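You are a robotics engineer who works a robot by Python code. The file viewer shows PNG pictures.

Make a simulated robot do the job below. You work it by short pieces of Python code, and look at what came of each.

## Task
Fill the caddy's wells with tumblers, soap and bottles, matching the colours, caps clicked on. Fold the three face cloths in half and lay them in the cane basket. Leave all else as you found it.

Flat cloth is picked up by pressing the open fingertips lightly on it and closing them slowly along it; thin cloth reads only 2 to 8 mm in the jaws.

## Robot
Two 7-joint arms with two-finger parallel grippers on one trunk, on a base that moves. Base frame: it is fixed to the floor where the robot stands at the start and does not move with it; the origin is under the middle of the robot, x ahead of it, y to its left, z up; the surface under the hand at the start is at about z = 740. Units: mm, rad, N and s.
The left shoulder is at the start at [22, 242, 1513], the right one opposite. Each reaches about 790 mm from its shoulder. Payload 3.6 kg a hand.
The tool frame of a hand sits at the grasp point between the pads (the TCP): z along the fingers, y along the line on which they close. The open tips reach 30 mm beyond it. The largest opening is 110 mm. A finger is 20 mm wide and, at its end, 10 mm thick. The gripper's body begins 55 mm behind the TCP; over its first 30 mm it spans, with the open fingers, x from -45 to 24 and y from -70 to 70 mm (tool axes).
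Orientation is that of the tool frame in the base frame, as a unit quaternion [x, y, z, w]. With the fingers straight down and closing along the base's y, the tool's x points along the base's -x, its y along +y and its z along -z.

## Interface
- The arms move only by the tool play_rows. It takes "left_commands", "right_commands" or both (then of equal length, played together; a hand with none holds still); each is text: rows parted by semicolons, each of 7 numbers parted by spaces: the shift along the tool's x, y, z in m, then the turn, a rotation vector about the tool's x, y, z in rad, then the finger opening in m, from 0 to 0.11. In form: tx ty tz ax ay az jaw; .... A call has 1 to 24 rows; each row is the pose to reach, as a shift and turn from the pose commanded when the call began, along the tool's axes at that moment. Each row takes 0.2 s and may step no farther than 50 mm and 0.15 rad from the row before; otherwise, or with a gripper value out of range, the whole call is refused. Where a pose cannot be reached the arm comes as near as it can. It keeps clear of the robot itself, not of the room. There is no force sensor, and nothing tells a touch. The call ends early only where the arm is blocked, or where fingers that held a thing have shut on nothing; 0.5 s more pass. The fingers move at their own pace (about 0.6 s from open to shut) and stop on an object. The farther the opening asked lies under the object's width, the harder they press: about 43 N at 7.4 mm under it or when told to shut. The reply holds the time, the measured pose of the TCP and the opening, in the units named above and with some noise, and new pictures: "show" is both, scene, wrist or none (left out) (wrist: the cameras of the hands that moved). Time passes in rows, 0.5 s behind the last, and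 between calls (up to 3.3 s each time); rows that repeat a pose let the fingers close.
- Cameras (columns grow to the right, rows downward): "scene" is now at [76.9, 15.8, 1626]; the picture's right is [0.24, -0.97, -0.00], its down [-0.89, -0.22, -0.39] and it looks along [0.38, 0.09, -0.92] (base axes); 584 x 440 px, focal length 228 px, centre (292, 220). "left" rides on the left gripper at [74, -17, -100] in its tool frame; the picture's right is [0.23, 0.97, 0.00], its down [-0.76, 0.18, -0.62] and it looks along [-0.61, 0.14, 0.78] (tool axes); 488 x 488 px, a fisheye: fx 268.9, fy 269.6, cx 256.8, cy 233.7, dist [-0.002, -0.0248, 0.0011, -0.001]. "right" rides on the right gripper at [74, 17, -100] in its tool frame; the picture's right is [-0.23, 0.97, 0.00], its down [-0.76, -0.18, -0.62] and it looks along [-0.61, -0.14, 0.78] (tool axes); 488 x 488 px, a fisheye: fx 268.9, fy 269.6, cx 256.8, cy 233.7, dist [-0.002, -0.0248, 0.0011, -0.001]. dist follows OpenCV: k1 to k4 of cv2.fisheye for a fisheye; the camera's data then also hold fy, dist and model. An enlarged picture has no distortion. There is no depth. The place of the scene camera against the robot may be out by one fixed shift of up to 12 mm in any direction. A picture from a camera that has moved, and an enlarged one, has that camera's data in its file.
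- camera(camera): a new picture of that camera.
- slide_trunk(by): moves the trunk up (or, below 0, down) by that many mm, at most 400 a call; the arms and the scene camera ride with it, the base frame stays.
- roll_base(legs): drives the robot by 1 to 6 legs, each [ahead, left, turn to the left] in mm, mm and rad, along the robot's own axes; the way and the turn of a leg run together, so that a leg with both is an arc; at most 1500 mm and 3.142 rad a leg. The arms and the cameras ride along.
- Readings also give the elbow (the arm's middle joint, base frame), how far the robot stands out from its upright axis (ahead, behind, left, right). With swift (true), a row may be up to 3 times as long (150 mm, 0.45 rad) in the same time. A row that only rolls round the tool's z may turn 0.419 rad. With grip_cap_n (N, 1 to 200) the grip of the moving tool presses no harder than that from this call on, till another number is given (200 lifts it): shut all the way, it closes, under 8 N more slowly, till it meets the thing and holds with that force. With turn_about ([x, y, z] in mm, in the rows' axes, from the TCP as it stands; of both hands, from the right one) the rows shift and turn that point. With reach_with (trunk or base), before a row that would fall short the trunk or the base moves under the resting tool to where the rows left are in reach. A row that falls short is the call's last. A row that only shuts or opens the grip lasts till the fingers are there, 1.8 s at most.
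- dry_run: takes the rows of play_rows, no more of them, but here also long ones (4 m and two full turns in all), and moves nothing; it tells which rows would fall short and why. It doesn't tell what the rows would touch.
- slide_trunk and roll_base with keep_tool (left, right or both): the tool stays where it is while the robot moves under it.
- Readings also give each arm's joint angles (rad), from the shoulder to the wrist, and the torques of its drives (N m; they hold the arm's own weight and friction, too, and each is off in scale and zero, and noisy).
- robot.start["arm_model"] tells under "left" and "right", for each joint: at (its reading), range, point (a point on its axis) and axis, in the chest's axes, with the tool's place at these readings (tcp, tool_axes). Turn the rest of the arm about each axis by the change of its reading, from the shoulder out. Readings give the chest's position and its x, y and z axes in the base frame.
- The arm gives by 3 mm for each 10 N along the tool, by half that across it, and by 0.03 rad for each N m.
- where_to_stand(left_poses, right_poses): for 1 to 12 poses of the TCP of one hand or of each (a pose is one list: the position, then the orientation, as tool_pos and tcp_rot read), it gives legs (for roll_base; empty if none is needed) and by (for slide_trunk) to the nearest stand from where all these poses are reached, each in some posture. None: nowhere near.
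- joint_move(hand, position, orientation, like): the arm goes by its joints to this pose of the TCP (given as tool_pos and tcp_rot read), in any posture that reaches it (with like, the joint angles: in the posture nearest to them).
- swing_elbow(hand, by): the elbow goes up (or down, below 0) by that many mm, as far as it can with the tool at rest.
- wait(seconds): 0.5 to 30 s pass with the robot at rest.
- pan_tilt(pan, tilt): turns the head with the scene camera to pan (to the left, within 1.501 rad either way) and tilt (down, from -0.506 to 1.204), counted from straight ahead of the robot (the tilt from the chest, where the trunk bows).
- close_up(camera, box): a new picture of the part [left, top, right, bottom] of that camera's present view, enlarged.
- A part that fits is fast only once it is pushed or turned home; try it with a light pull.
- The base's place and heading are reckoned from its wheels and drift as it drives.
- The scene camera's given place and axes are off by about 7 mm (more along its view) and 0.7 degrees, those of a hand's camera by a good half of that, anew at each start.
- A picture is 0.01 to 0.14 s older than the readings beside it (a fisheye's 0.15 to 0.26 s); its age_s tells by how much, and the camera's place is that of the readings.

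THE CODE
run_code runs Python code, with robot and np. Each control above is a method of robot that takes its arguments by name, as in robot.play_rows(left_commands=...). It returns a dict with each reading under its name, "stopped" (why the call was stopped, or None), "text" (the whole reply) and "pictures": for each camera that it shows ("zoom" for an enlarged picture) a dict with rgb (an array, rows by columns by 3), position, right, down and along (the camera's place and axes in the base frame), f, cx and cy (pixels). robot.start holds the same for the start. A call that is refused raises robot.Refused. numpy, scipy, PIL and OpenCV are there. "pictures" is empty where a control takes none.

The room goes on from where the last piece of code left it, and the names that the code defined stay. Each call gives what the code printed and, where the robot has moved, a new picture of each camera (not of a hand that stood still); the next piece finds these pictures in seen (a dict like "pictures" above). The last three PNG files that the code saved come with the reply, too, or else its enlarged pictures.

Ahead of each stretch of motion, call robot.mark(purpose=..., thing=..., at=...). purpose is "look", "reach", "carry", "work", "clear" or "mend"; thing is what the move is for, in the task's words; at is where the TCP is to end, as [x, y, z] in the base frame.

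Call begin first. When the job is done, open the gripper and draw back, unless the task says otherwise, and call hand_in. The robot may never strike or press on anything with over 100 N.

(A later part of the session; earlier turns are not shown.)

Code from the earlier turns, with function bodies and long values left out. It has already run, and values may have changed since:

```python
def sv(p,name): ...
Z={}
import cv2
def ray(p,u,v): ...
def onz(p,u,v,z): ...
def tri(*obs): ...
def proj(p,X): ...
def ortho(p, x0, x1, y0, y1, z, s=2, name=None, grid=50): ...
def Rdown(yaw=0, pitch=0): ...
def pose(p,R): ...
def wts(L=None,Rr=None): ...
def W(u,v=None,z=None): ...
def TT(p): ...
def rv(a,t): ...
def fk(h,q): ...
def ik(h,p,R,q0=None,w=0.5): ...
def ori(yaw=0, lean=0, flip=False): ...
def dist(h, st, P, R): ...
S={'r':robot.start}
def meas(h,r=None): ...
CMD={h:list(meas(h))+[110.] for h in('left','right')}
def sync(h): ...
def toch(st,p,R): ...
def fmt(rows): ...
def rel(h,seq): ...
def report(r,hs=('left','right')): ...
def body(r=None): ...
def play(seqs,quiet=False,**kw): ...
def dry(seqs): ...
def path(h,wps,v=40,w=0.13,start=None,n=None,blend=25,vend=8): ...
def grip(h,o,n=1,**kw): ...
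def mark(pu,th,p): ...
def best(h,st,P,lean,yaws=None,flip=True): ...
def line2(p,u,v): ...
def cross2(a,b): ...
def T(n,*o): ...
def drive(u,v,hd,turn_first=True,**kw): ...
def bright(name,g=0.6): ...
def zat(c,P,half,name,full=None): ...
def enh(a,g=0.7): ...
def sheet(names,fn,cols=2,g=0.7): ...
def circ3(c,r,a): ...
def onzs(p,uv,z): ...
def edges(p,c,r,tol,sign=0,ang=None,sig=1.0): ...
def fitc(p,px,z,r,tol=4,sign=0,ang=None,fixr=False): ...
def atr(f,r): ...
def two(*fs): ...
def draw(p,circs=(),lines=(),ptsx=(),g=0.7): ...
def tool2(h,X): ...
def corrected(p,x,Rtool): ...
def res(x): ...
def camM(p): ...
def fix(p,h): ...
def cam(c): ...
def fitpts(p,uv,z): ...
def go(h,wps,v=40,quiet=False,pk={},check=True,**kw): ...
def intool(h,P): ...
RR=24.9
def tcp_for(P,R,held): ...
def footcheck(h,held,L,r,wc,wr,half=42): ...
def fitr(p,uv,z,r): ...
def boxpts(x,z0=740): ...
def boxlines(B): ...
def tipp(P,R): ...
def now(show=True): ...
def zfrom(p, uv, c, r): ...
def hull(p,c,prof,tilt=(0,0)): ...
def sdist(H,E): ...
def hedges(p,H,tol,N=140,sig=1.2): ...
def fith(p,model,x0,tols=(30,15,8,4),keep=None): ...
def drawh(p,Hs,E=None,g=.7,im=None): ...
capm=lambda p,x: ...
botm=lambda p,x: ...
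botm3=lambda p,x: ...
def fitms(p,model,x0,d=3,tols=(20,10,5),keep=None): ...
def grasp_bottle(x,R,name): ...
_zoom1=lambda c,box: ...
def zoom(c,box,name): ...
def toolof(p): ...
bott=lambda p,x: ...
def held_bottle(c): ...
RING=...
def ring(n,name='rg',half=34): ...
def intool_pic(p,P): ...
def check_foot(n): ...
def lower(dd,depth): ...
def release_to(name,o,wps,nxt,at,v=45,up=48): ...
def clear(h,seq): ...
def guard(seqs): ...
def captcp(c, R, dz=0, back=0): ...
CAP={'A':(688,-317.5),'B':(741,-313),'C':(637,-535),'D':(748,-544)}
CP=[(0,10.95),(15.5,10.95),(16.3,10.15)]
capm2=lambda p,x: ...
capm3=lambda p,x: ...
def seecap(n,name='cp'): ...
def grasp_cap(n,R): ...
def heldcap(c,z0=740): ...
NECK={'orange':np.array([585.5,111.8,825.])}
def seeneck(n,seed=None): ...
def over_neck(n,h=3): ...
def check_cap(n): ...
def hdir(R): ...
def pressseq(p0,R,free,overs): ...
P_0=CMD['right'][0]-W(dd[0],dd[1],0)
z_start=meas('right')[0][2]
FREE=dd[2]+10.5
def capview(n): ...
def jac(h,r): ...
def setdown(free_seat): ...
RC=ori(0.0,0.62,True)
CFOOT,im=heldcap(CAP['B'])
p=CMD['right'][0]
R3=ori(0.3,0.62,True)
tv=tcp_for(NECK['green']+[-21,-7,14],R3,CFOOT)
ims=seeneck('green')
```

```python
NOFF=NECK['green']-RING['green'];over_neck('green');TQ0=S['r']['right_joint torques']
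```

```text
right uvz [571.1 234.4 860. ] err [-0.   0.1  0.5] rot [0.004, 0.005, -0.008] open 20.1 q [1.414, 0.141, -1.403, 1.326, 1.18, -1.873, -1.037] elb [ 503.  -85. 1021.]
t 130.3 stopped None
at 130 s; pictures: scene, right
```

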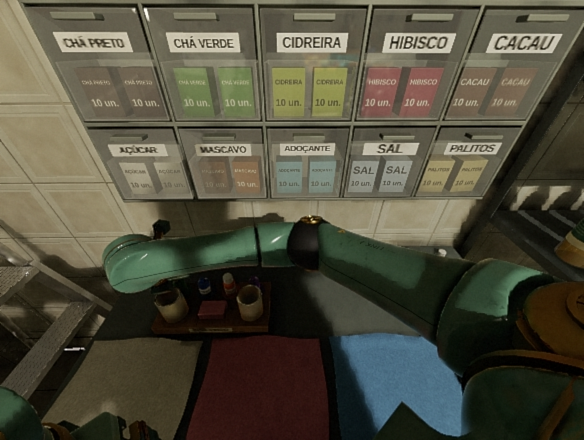

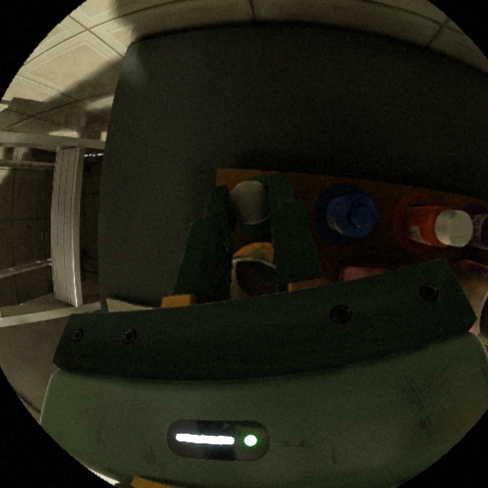

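```python
dd=check_cap('green')
```

```text
green ring [583.8  241.23 768.42] 79
held cap [584.54 238.11] 74 in tool [-7.35  0.04 33.91]
cap [584.54 238.11 827.92] cap-neck [ 1.47 -1.99  4.  ] [ 1.49 -1.82  2.61]
at 130 s; pictures: sh1.png
```

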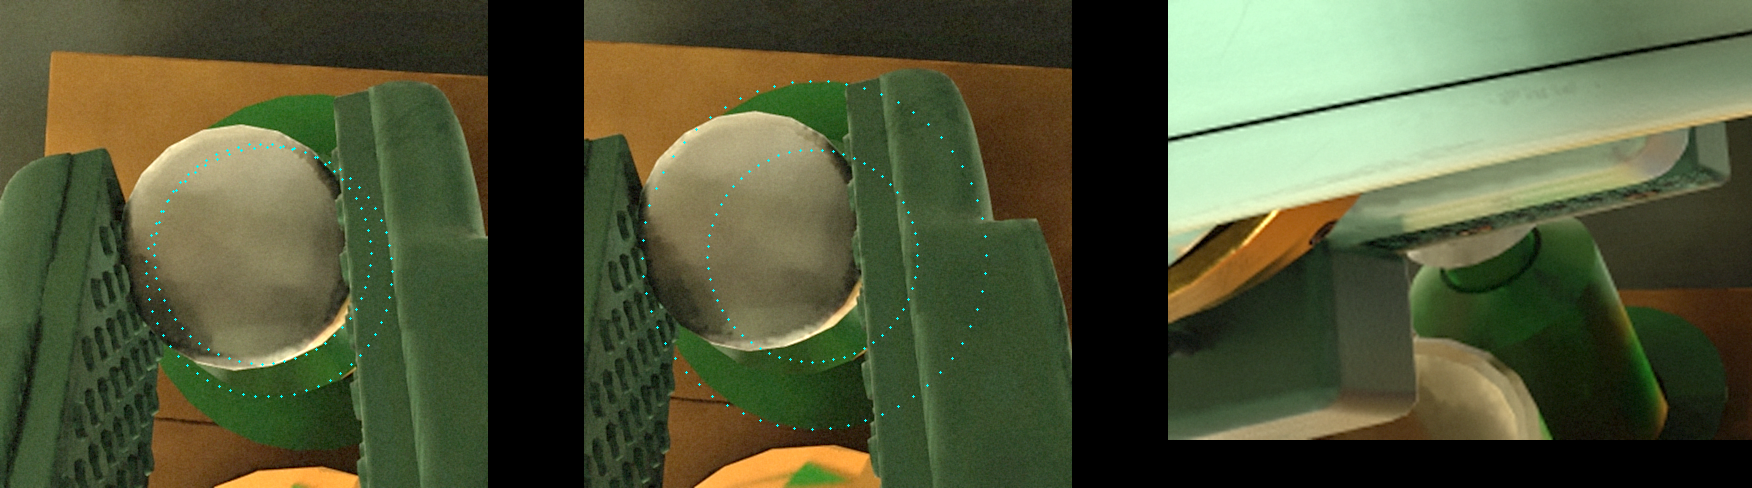

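```python
c0=onzs(Z['nk'],[(12,36)],769.8)[0];c1=onzs(Z['hc'],[(51,52.5)],769.8)[0];print(c0,c1,c1-c0)
pt,Rt=toolof(Z['hc']);cf=TT(pt+Rt@CFOOT);print(cf-(NECK['green']+c1-c0))
print('shoulder arc',fitr(Z['hc'],[(203,366),(230,381),(270,391),(315,386),(350,370)],809.3,14.05),'expected',NECK['green']+c1-c0+[.24,.23,0])
sheet([draw(Z['hc'],[(NECK['green']+c1-c0+[.24,.23,-16],14.05),(RING['green']+c1-c0,RR)],g=.5)],'sh1',1)
```

```text
[612.63 278.7  769.8 ] [611.36 279.25 769.8 ] [-1.27  0.55  0.  ]
[ 1.64 -0.25  2.61]
shoulder arc (array([583.8 , 238.82]), 0.06) expected [583.16 238.71 825.31]
at 130 s; pictures: sh1.png
```

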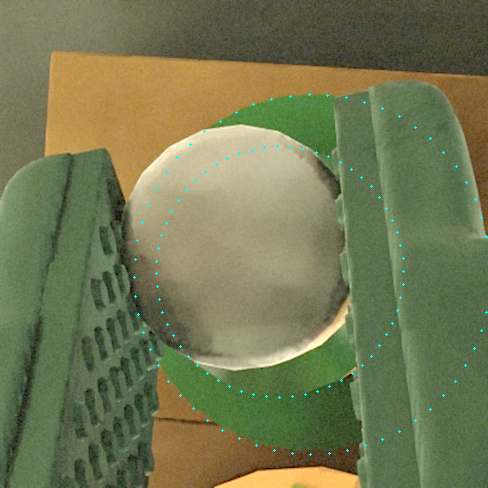

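```python
def press(n,dd,stages):
    global P_0,FREE,z_start
    R=CMD['right'][1];P_0=CMD['right'][0]-W(dd[0],dd[1],0);z_start=meas('right')[0][2];FREE=dd[2]+8.0;t0=np.array(S['r']['right_joint torques'])
    mark('work','cap on %s bottle'%n,P_0-[0,0,FREE])
    for st in stages:
        r=play({'right':pressseq(P_0,R,FREE,st)});J=jac('right',r)
        print('entered',round(z_start-meas('right')[0][2]-dd[2],2),'F',np.linalg.lstsq(J,np.array(r['right_joint torques'])-t0,rcond=None)[0])
dd=np.array([1.2,-.35,2.6])
press('green',dd,[[-10,-8,-5.5,-3,-.5,1.5],[5,9,12.5,15]])
```

```text
right uvz [569.9 234.5 851.2] err [-0.5 -0.3  3.8] rot [0.006, 0.003, -0.008] open 20.1 q [1.4, 0.136, -1.414, 1.316, 1.152, -1.848, -1.042] elb [ 502.  -85. 1016.]
t 131.7 stopped None
entered 6.2 F [ 1.26  2.25 -9.38]
right uvz [571.7 235.7 849.3] err [-2.3 -0.2 15.4] rot [0.012, -0.018, -0.005] open 20.1 q [1.395, 0.131, -1.421, 1.297, 1.121, -1.824, -1.052] elb [ 499.  -84. 1015.]
t 132.7 stopped None
entered 8.1 F [  1.53   2.24 -32.36]
at 133 s; pictures: scene, right
```

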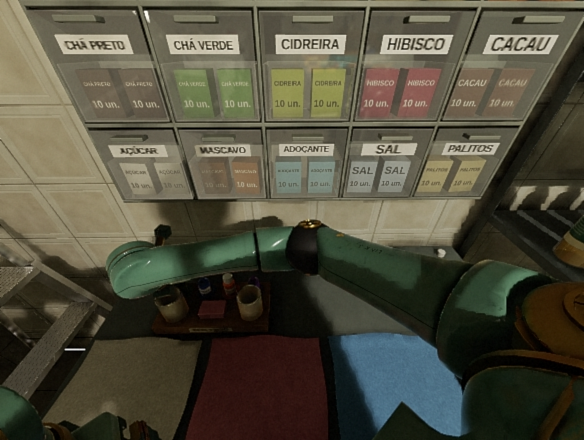

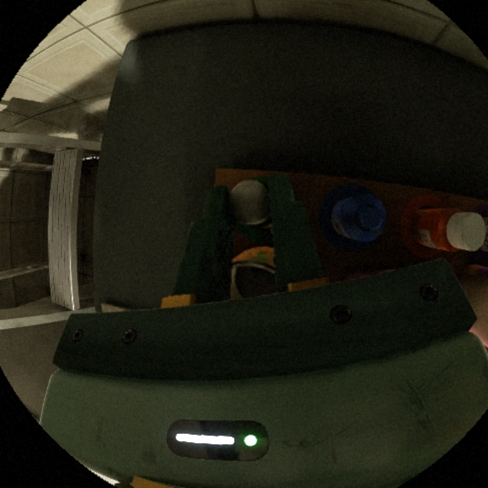

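```python
capview('green')
```

```text
tool [572.19 235.58 849.51]
at 133 s; pictures: sh1.png
```

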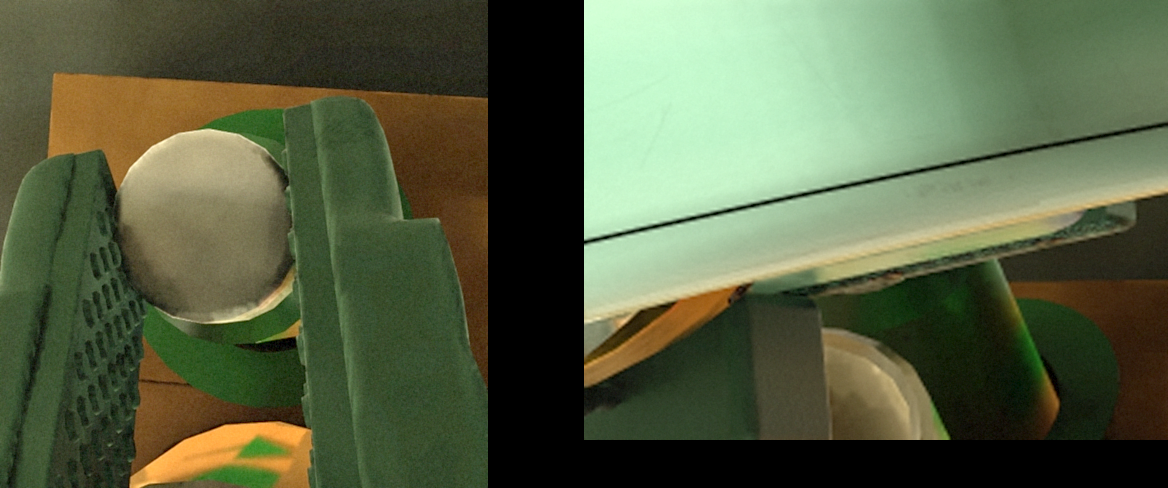

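```python
R=CMD['right'][1]
def pressseq(p0,R,free,overs):
    h,s=hdir(R);return [(p0+[0,0,-(free+o)]+h*0.16*max(o,0)+W(0,0,0),R,0) for o in overs]
p=CMD['right'][0];h,s=hdir(R)
seq=[(p+[0,0,-d]+W(.14*d,0,0),R,0) for d in(3,6,7.5)]
r=play({'right':seq});J=jac('right',r)
print('entered',round(z_start-meas('right')[0][2]-dd[2],2),'F',np.linalg.lstsq(J,np.array(r['right_joint torques'])-TQ0,rcond=None)[0])
```

```text
right uvz [572.1 236.  846.8] err [-2.9  0.1 20.4] rot [0.017, -0.027, -0.004] open 20.1 q [1.391, 0.129, -1.426, 1.292, 1.101, -1.812, -1.052] elb [ 499.  -84. 1013.]
t 133.6 stopped None
entered 10.6 F [  1.32   0.21 -40.42]
at 134 s; pictures: scene
```

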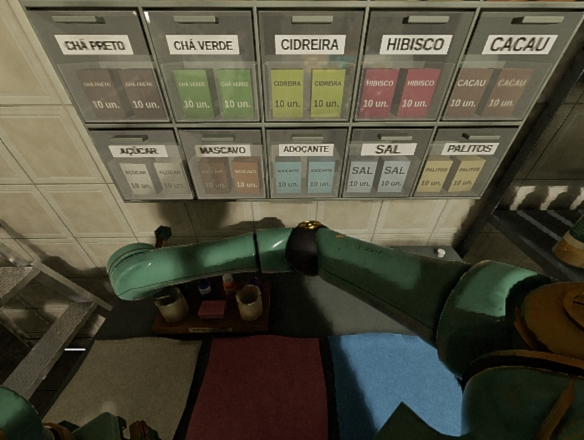

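```python
Z['k1p']=Z['k1'];capview('green')
def capin(k):
    pt,Rt=toolof(k);cf=TT(pt+Rt@CFOOT)
    def keep(E):
        Q=np.array([Rt.T@(onz(k,a,b,cf[2]+16)-pt) for a,b in E]);return np.abs(Q[:,1])<8.5
    x,E=fith(k,capm3,cf,tols=(12,6,3),keep=keep);print('cap foot',x,len(E),'in tool',intool_pic(k,x),'was',CFOOT);return drawh(k,[capm3(k,x)],E)
ims=[capin(Z['k1p']),capin(Z['k1'])]
def raw_tool_view(k):
    # same view in tool axes, for a direct comparison
    pt,Rt=toolof(k);g=np.linspace(-22,22,500);Y,X=np.meshgrid(g,-g-0)
    P=pt+np.stack([X.ravel()-2,Y.ravel(),np.full(X.size,20.)],1)@Rt.T;uv=proj(k,P).astype(np.float32)
    return enh(cv2.remap(np.ascontiguousarray(k['rgb']),uv[:,0].reshape(X.shape),uv[:,1].reshape(X.shape),cv2.INTER_LINEAR))
sheet(ims+['k2']+[raw_tool_view(Z[n]) for n in('hc','k1p','k1')],'sh1',3)
```

```text
tool [572.82 236.05 846.95]
cap foot [585.74 239.77 817.89] 72 in tool [-7.48  0.09 33.83] was [-7.3  -0.07 33.95]
cap foot [586.27 240.16 818.79] 65 in tool [-5.85  0.17 30.93] was [-7.3  -0.07 33.95]
at 134 s; pictures: sh1.png
```

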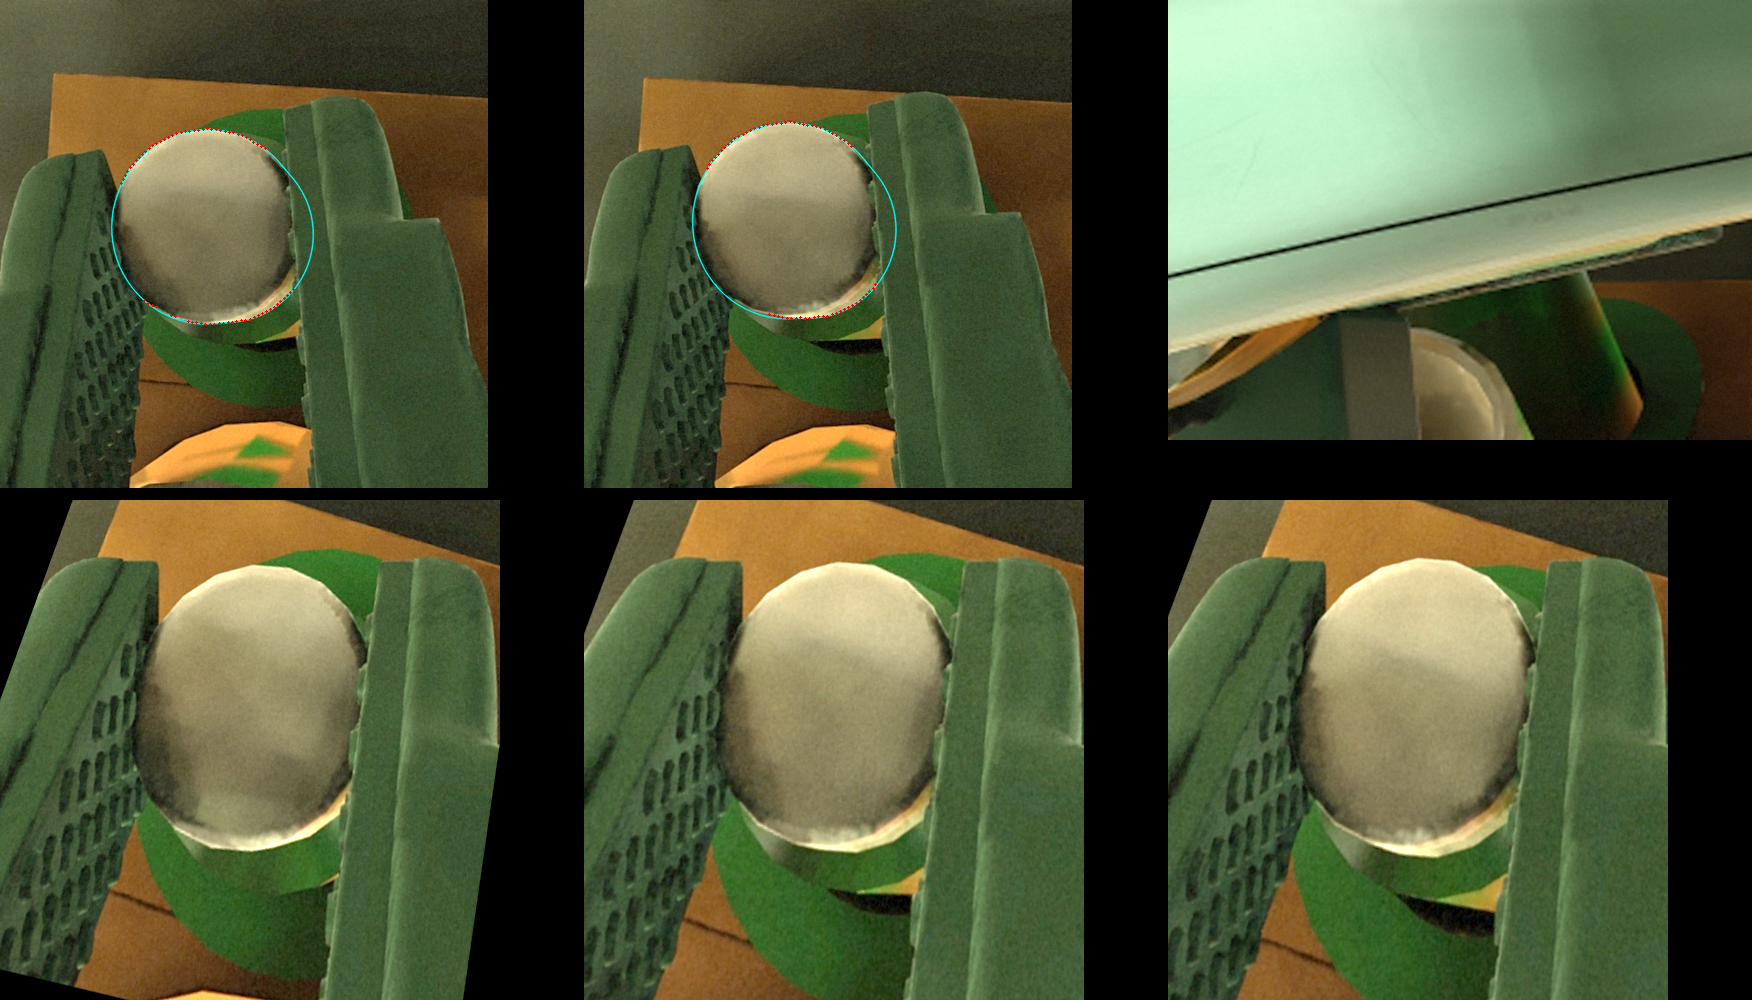

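```python
def pull(seat):
    p=CMD['right'][0];R=CMD['right'][1];top=P_0+[0,0,-(dd[2]+seat)+7]
    seq=[(p+(top-p)*s,R,0) for s in(.2,.45,.7,.9,1)];return play({'right':seq})
pull(10.3);
```

```text
right uvz [570.5 234.5 853.7] err [ 0.5 -0.2  0.1] rot [0.004, 0.003, -0.008] open 20.1 q [1.401, 0.138, -1.405, 1.321, 1.161, -1.862, -1.04] elb [ 502.  -86. 1017.]
t 134.8 stopped None
at 135 s; pictures: scene, right
```

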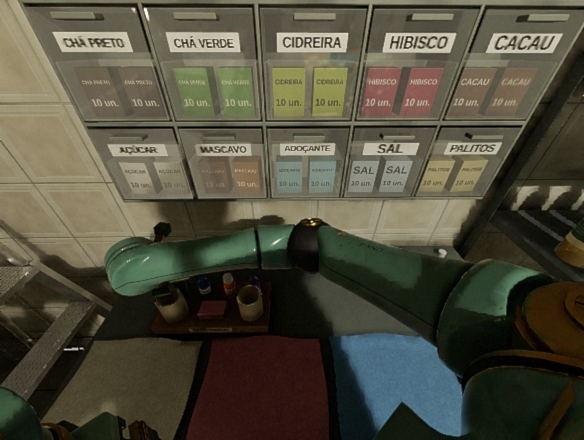

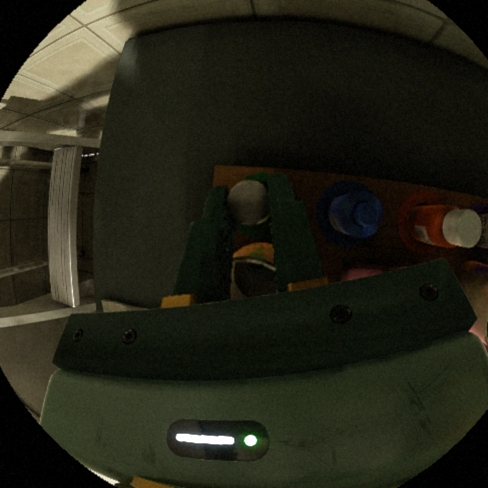

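```python
Z['k2p']=Z['k2'];Z['k1p']=Z['k1'];capview('green');sheet([raw_tool_view(Z['k1p']),raw_tool_view(Z['k1']),'k2p','k2'],'sh1',2,g=.5)
```

```text
tool [571.15 234.19 853.86]
at 135 s; pictures: sh1.png
```

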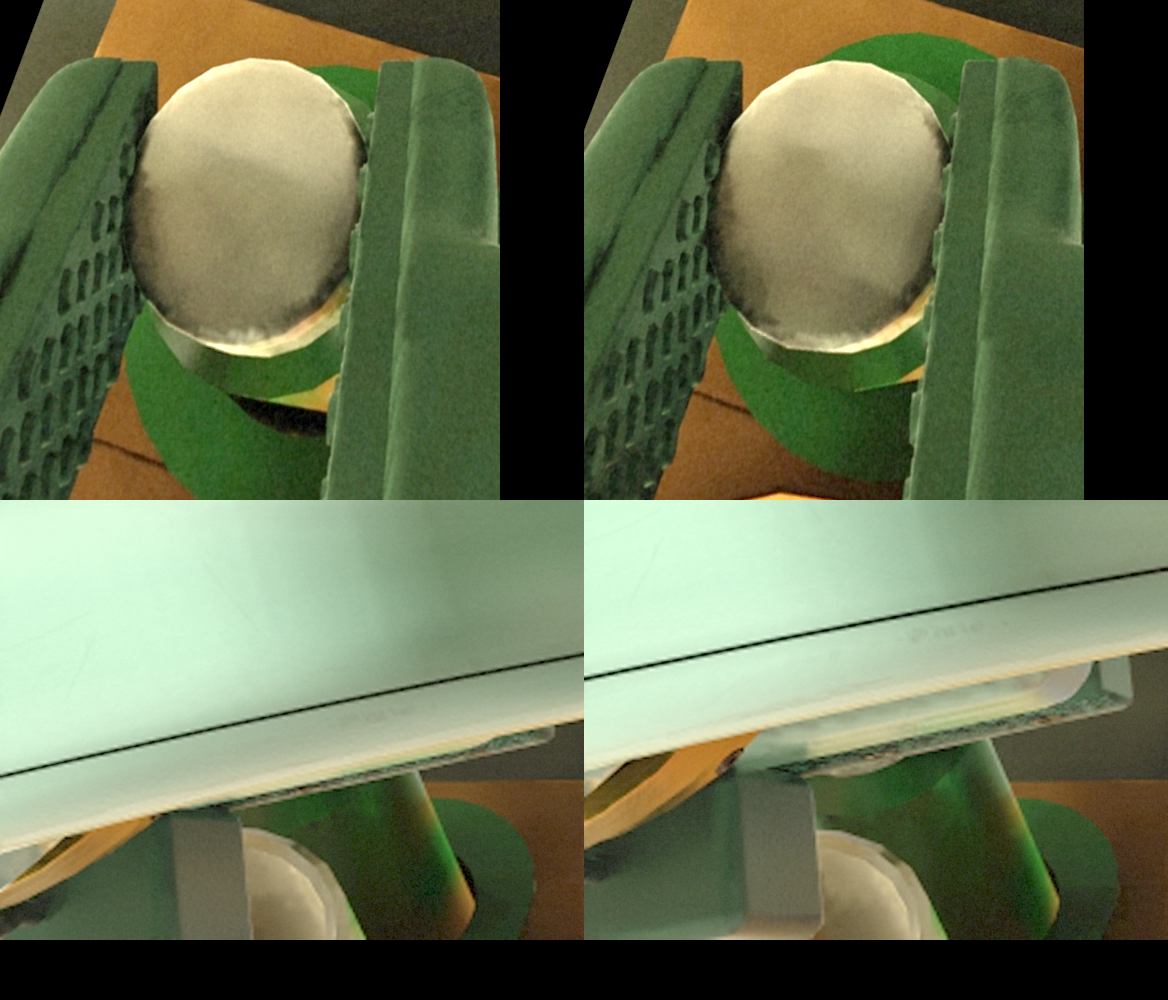

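```python
setdown(dd[2]+10.5)
RC=ori(-0.15,0.64,True);p,R,_=CMD['right']
mark('clear','cap on green bottle',p+[0,0,30])
seq=path('right',[(p+W(-8,0,34),R,36,22),(W(552,0,878),ori(.15,.62,True),40),(W(625,-280,835),ori(0,.64,True),42),(W(675,-480,818),RC,42),(captcp(CAP['D'],RC,24,12),RC,42,30)],v=46,blend=14)
guard({'right':seq});mark('reach','cap',captcp(CAP['D'],RC))
k=len(seq)-7;play({'right':seq});print(clear('right',[(captcp(CAP['D'],RC,d),RC,0) for d in(0,15,24)]))
```

```text
clearance [21. 45. 35.]
right uvz [ 719.5 -541.2  794.8] err [-3.1 -1.1 -1. ] rot [-0.002, -0.001, -0.0] open 43.2 q [0.768, 1.829, -1.569, 1.504, 0.623, -0.164, -1.459] elb [ 422. -514. 1170.]
t 140.6 stopped None
[16. 33. 34.]
at 141 s; pictures: scene, right
```

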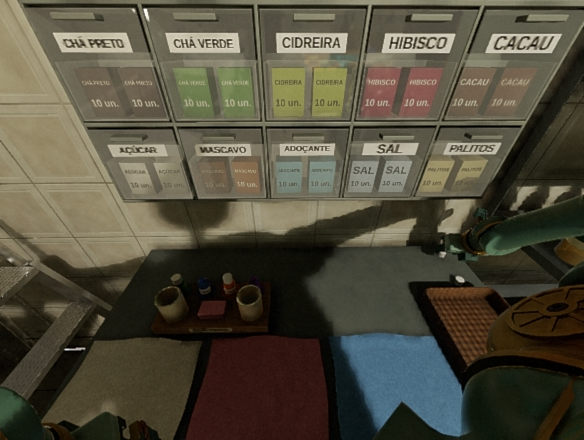

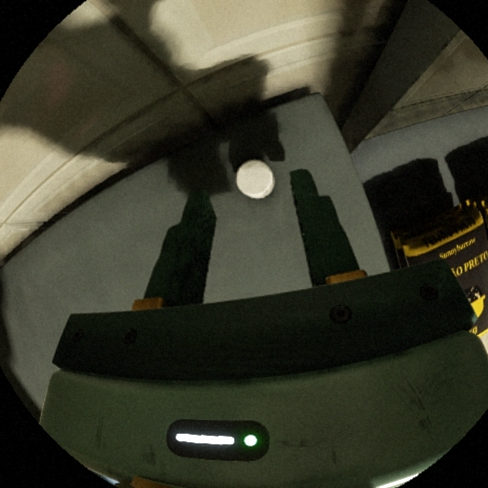

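```python
x3,im=seecap('D');zat('scene',(595,110,812),30,'capO');zat('scene',(593,232,815),30,'capG');sheet([im,'capO','capG'],'sh1',3)
```

```text
D [ 749.48 -547.73] 130 [ 749.7  -547.66  738.95] 136
at 141 s; pictures: sh1.png
```

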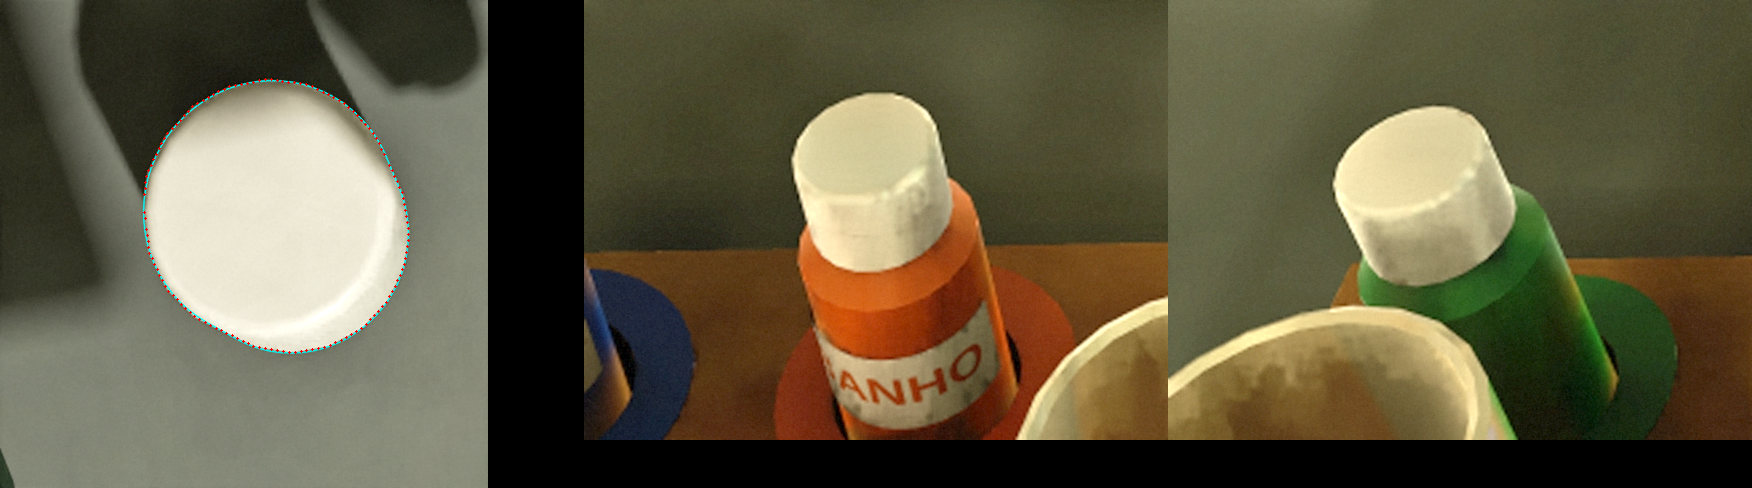

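```python
def seat(k,shpts,z_sh=809):
    sh=fitr(k,shpts,z_sh,13.8);c=sh[0]
    m=lambda p,x:hull(p,(x[0],x[1],815),[(z,r*.985) for z,r in CP])
    x,E=fitms(k,m,c,d=1.5,tols=(14,8,4));o=TT(k['position']);d=np.array([x[0],x[1],815])-o
    t=((c-o[:2])@d[:2])/(d[:2]@d[:2]);print('cap rim over shoulder',round((o+t*d)[2]-z_sh,2),'side offset',np.linalg.norm((o+t*d)[:2]-c).round(2),sh[1],len(E));return drawh(k,[m(k,x)],E)
a=seat(Z['capO'],[(219,272),(240,301),(272,311),(308,307),(342,293),(371,266),(388,235)])
b=seat(Z['capG'],[(255,318),(288,315),(320,300),(352,273),(372,245),(379,220)])
sheet([a,b],'sh1')
grasp_cap('D',RC)
```

```text
cap rim over shoulder 5.27 side offset 0.42 0.28 105
cap rim over shoulder 4.68 side offset 0.36 0.22 102
clearance [22. 29. 31.]
right uvz [ 736.2 -545.8  771.7] err [-2.7 -1.2 -0.1] rot [-0.003, 0.002, -0.001] open 20.8 q [0.675, 1.731, -1.506, 1.368, 0.654, -0.112, -1.497] elb [ 440. -505. 1147.]
t 142.6 stopped None
at 143 s; pictures: scene, right, sh1.png
```

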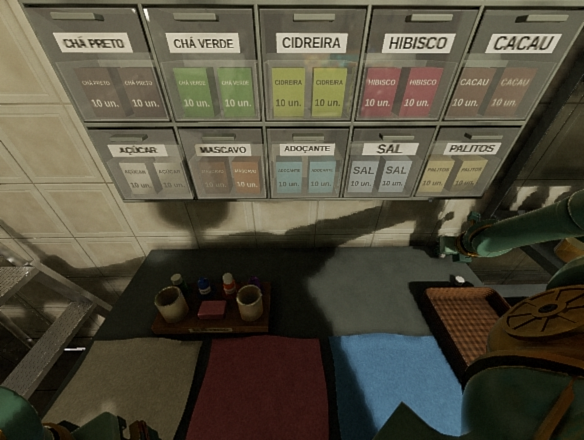

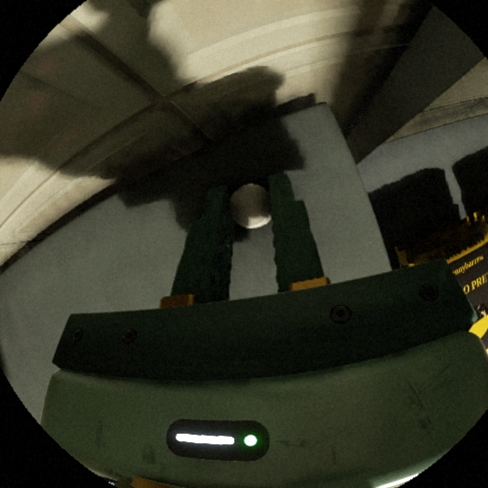

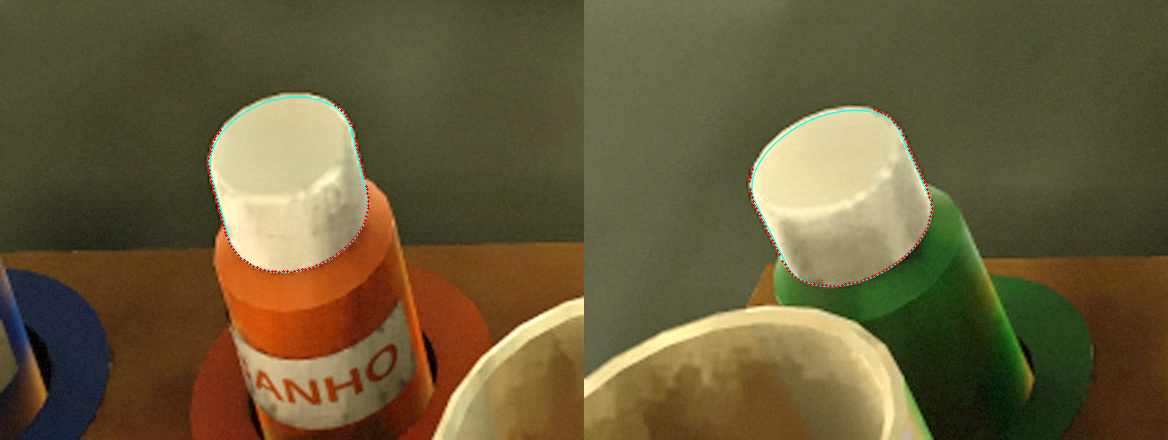

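```python
CFOOT,im=heldcap(CAP['D']);sheet([im],'sh1',1)
assert abs(CFOOT[1])<1 and abs(CFOOT[0]+8)<3, CFOOT
p=CMD['right'][0];R3=ori(0.2,0.64,True)
NECK['blue']=np.array([585,176,825.])
tv=tcp_for(NECK['blue']+[-22,-5,14],R3,CFOOT)
mark('carry','cap',tcp_for(NECK['blue'],R3,CFOOT))
go('right',[(p+W(-14,5,20),RC,0,26),(W(675,-470,820),RC,0),(W(625,-250,838),ori(0,.64,True),0),(W(558,-30,880),R3,0),(W(548,125,880),R3,0),(tv,R3,0,25)],v=47,pk=dict(blend=16))
```

```text
held cap [ 748.78 -548.08] 75 in tool [-9.19 -0.11 32.79]
clearance [19. 35. 33.]
right uvz [550.6 168.  872. ] err [-0.4 -0.5  1.2] rot [0.003, 0.004, -0.004] open 20.8 q [1.37, 0.298, -1.395, 1.669, 1.319, -2.18, -0.695] elb [ 524. -131. 1012.]
t 146.8 stopped None
at 147 s; pictures: scene, right, sh1.png
```

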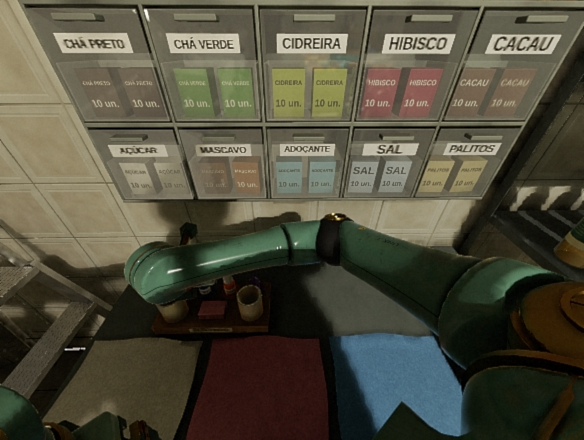

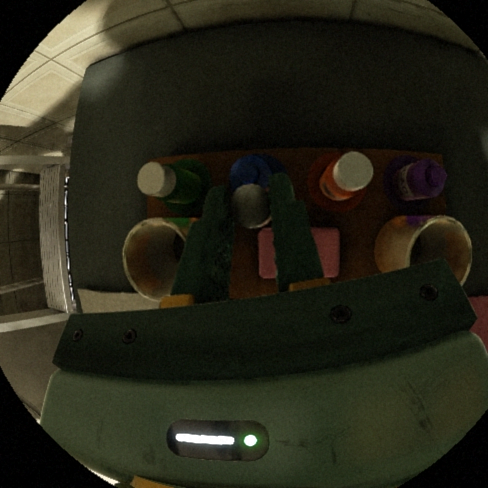

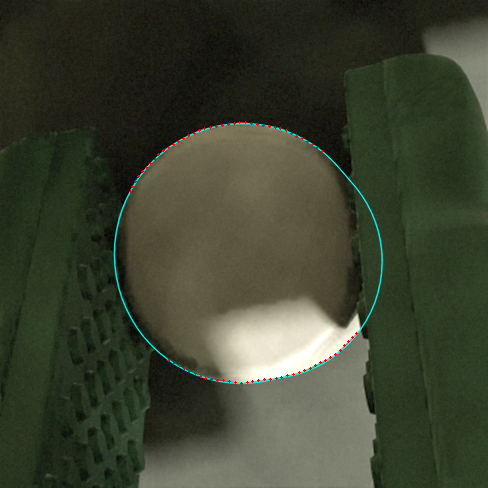

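```python
ims=seeneck('blue');zat('right',(584,240,800),45,'ref0');sheet(ims+['ref0'],'sh1',3)
```

```text
blue ring [585.83 177.32 771.78] 81
neck [585.37 177.94 827.28] 109 shoulder [585.69 178.26 811.28] 13.969696146005894 109 neck-ring [-0.45  0.63 55.5 ]
at 147 s; pictures: sh1.png
```

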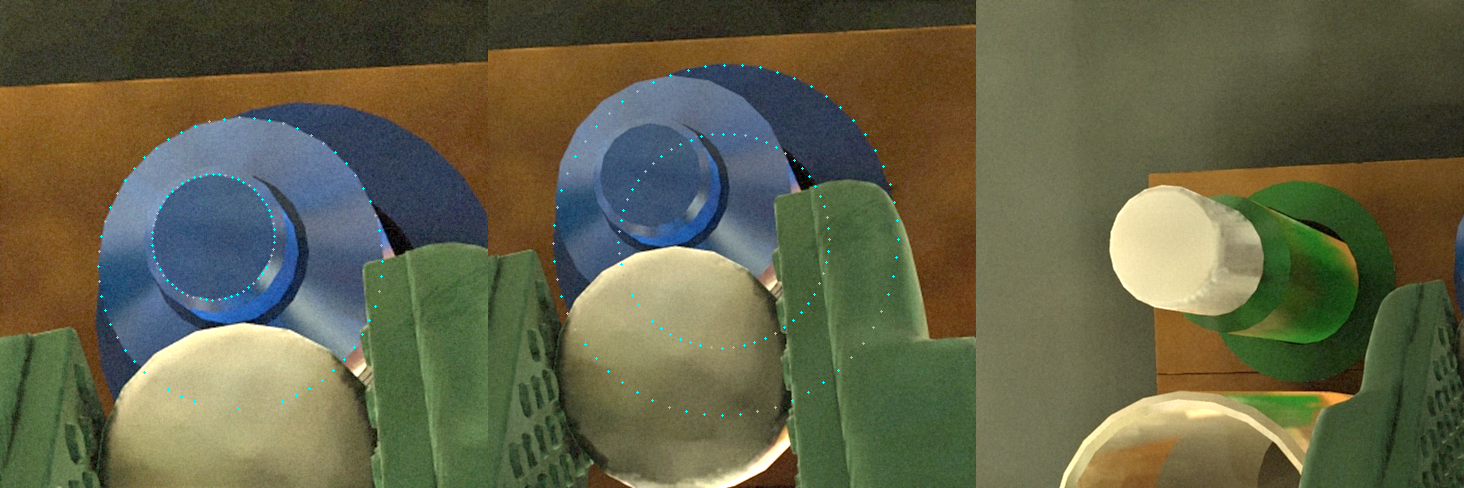

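```python
def setz(P,z,k):
    o=TT(k['position']);return o+(np.array(P)-o)*(z-o[2])/(P[2]-o[2])
NECK['blue']=setz(NECK['blue'],825.3,Z['nk']);print(NECK['blue'])
def refcaps(cs):
    out=[];ims=[]
    for c in cs:
        k=zat('right',(c[0],c[1],822),20,'rf');m=lambda p,x:hull(p,(x[0],x[1],814.5),CP);x,E=fitms(k,m,c[:2],d=2,tols=(24,10,4));out.append(x);ims.append(drawh(k,[m(k,x)],E));print('ref',x,len(E))
    return np.array(out),ims
REF0,ims=refcaps([(585,240),(586.5,112)]);sheet(ims,'sh1')
over_neck('blue');TQ0=S['r']['right_joint torques']
```

```text
[585.73 178.3  825.3 ]
ref [583.49 240.37] 88
ref [586.48 112.45] 82
right uvz [573.6 175.7 858.9] err [-0.2 -0.5  0.1] rot [0.003, 0.004, -0.004] open 20.8 q [1.361, 0.293, -1.393, 1.569, 1.23, -2.056, -0.819] elb [ 523. -131. 1009.]
t 147.9 stopped None
at 148 s; pictures: scene, right, sh1.png
```

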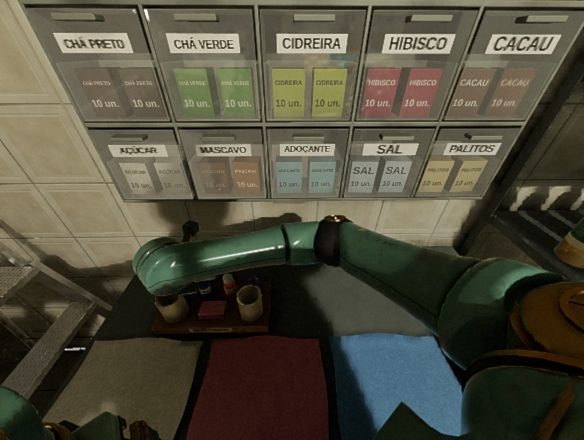

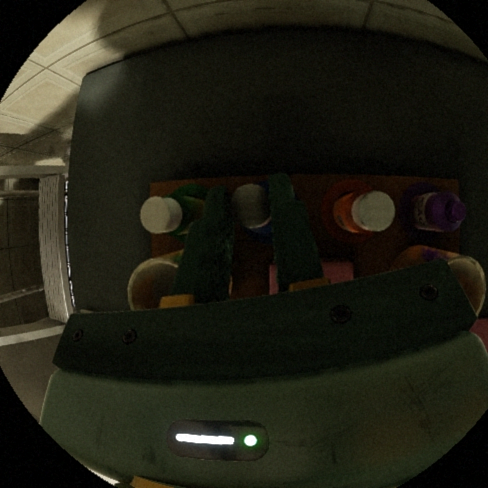

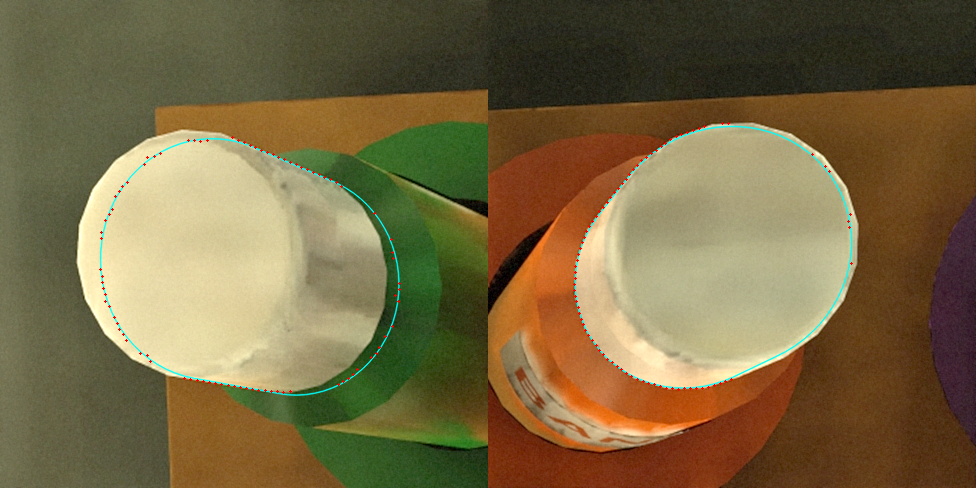

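```python
def check2(n):
    R1_,ims=refcaps(REF0);sh=np.r_[(R1_-REF0).mean(0),0];pt,Rt=toolof(Z['rf']);cf=TT(pt+Rt@CFOOT);h,im=heldcap(cf[:2],cf[2]);cf=TT(pt+Rt@h)
    d=cf-(NECK[n]+sh);print('shift',R1_-REF0,'cap-neck',d)
    zat('scene',NECK[n]+[10,-3,-6],26,'k2')
    sheet([draw(Z['hc'],[(NECK[n]+sh-[0,0,16],14)]),'k2']+ims[:1],'sh1',3);return d
dd=check2('blue')
```

```text
ref [582.53 238.55] 107
ref [585.1  110.72] 140
held cap [586.16 178.14] 77 in tool [-9.18 -0.03 32.8 ]
shift [[-0.96 -1.82]
 [-1.37 -1.73]] cap-neck [1.59 1.62 2.03]
at 148 s; pictures: sh1.png
```

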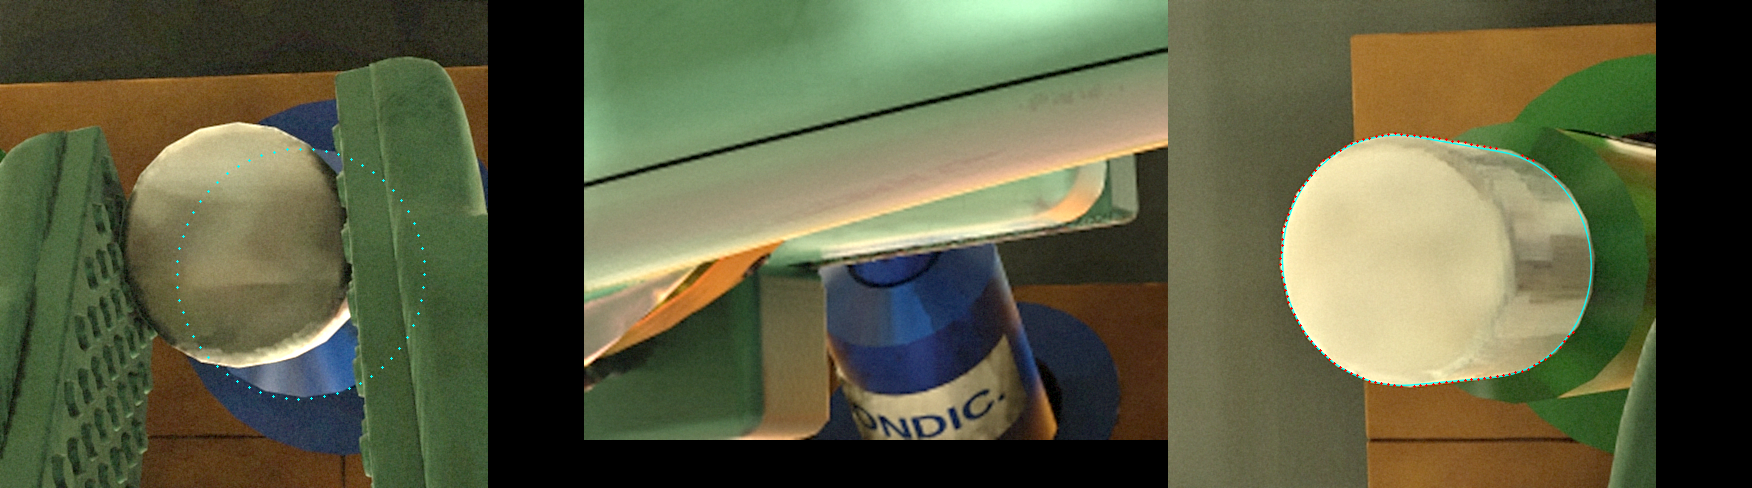

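```python
print(fitr(Z['hc'],[(232,371),(250,385),(275,394),(305,397),(335,393),(355,386)],809.3,14.0))
dd=np.array([1.35,1.7,2.3])
press('blue',dd,[[-9.8,-8,-5.5,-3,0,4,8,12,15]])
```

```text
(array([584.81, 175.99]), 0.09)
right uvz [572.9 174.3 849. ] err [-2.  -0.6 15.5] rot [0.008, -0.017, -0.002] open 20.8 q [1.34, 0.29, -1.408, 1.555, 1.176, -2.023, -0.826] elb [ 520. -131. 1003.]
t 149.9 stopped None
entered 7.6 F [  3.02   6.9  -36.82]
at 150 s; pictures: scene, right
```

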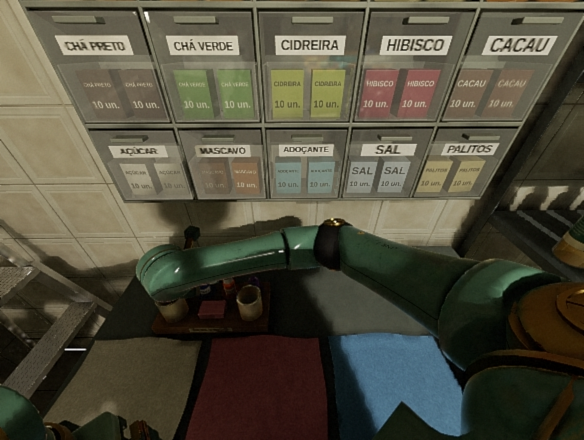

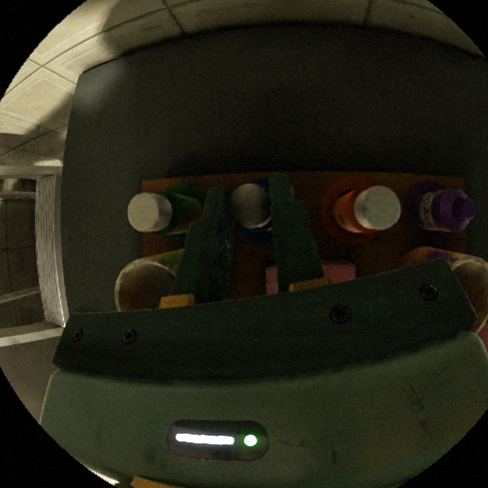

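```python
Z['k2h']=Z['k2'];zat('scene',NECK['blue']+[10,-3,-6],26,'k2p');pull(7.4);
```

```text
right uvz [572.5 174.3 856.3] err [ 0.1 -0.2  0.2] rot [0.003, -0.005, -0.006] open 20.8 q [1.354, 0.295, -1.395, 1.576, 1.222, -2.059, -0.81] elb [ 522. -132. 1007.]
t 152.0 stopped None
at 152 s; pictures: scene, right, 564_zoom.png, 565_zoom.png, 566_zoom.png
```

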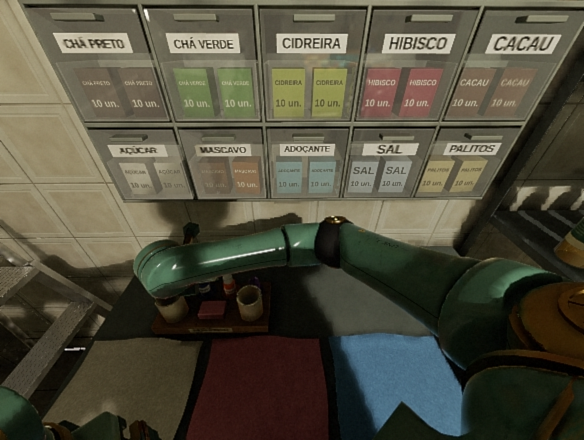

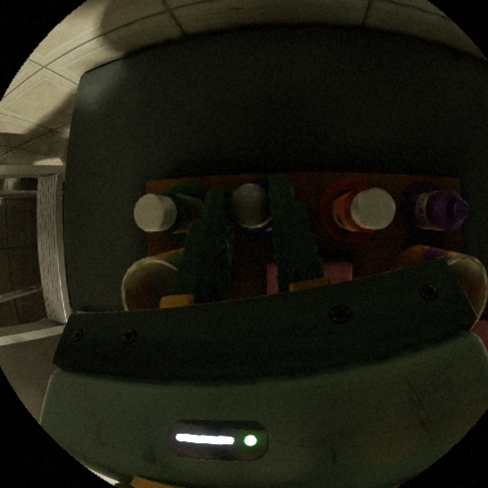

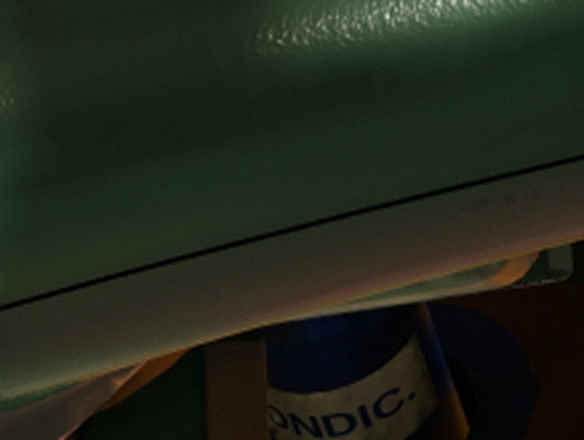

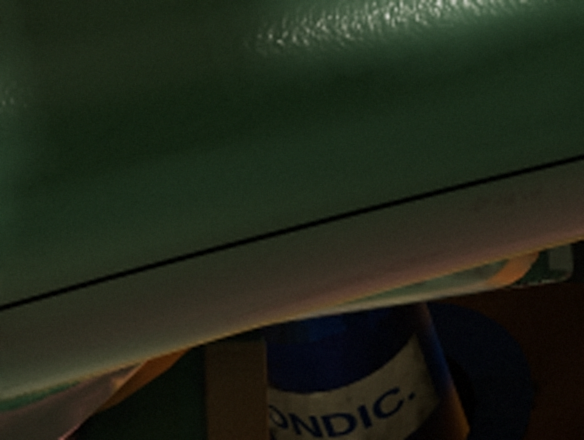

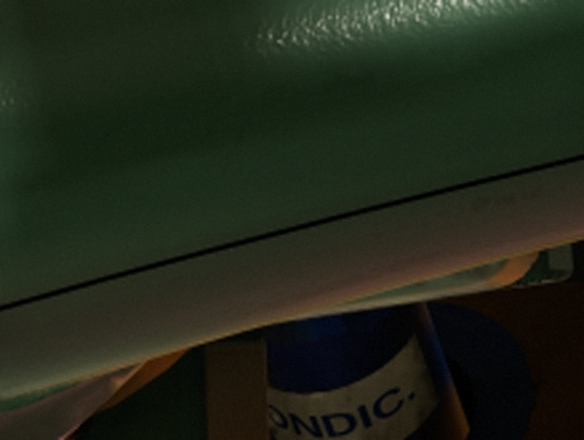

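```python
capview('blue');sheet(['k2h','k2p','k2'],'sh1',3,g=.5)
```

```text
tool [573.1  174.18 856.43]
at 152 s; pictures: sh1.png
```

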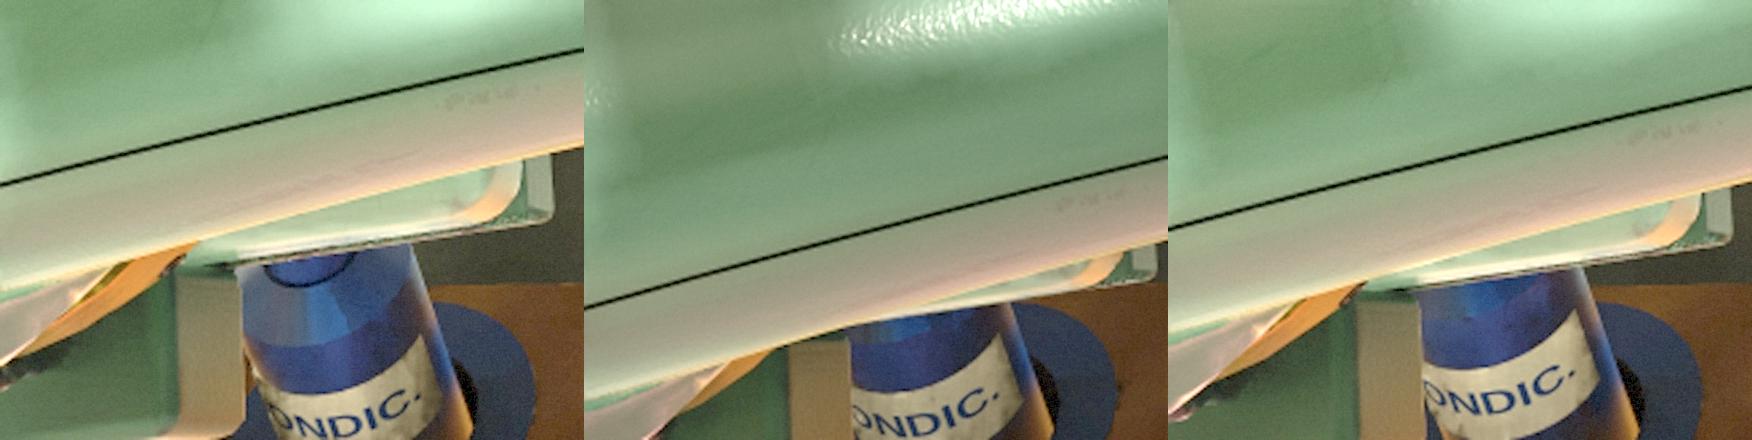

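```python
setdown(dd[2]+7.7)
RC=ori(-0.1,0.28,True);p,R,_=CMD['right']
mark('clear','cap on blue bottle',p+[0,0,30])
seq=path('right',[(p+W(-8,0,34),R,36,22),(W(556,0,878),ori(.15,.55,True),40),(W(600,-260,848),ori(0,.36,True),42),(W(615,-470,828),RC,42),(captcp(CAP['C'],RC,26,6),RC,42,30)],v=46,blend=14)
guard({'right':seq});mark('reach','cap',captcp(CAP['C'],RC));play({'right':seq})
```

```text
clearance [16. 99. 37.]
right uvz [ 622.2 -535.2  798.8] err [-2.5 -1.4 -0.6] rot [0.005, 0.004, -0.005] open 42.9 q [1.044, 2.002, -1.74, 1.684, 1.857, -0.532, -2.615] elb [ 372. -535. 1192.]
t 158.1 stopped None
at 158 s; pictures: scene, right
```

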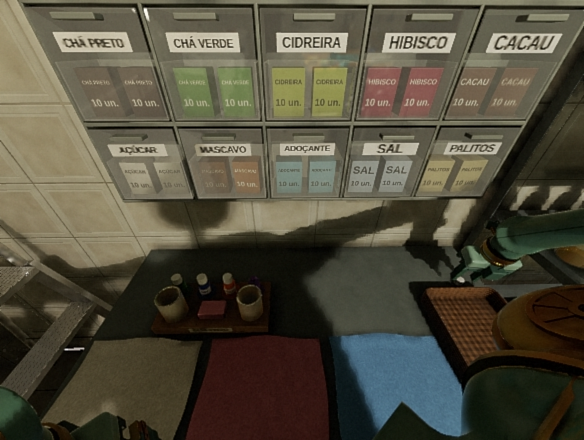

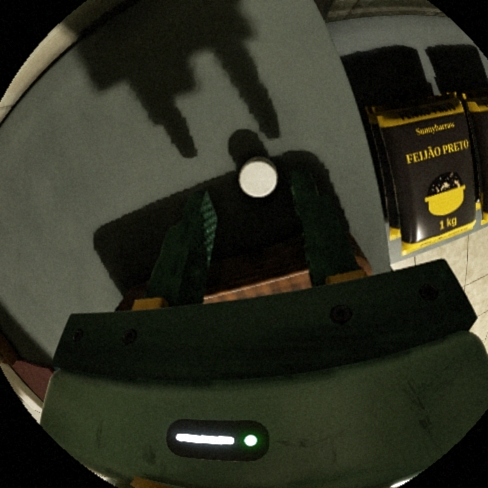

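```python
x3,im=seecap('C');zat('right',(590,-500,770),90,'bask3');sheet([im,'bask3'],'sh1')
```

```text
C [ 635.74 -540.38] 87 [ 635.41 -540.25  737.59] 140
at 158 s; pictures: sh1.png
```

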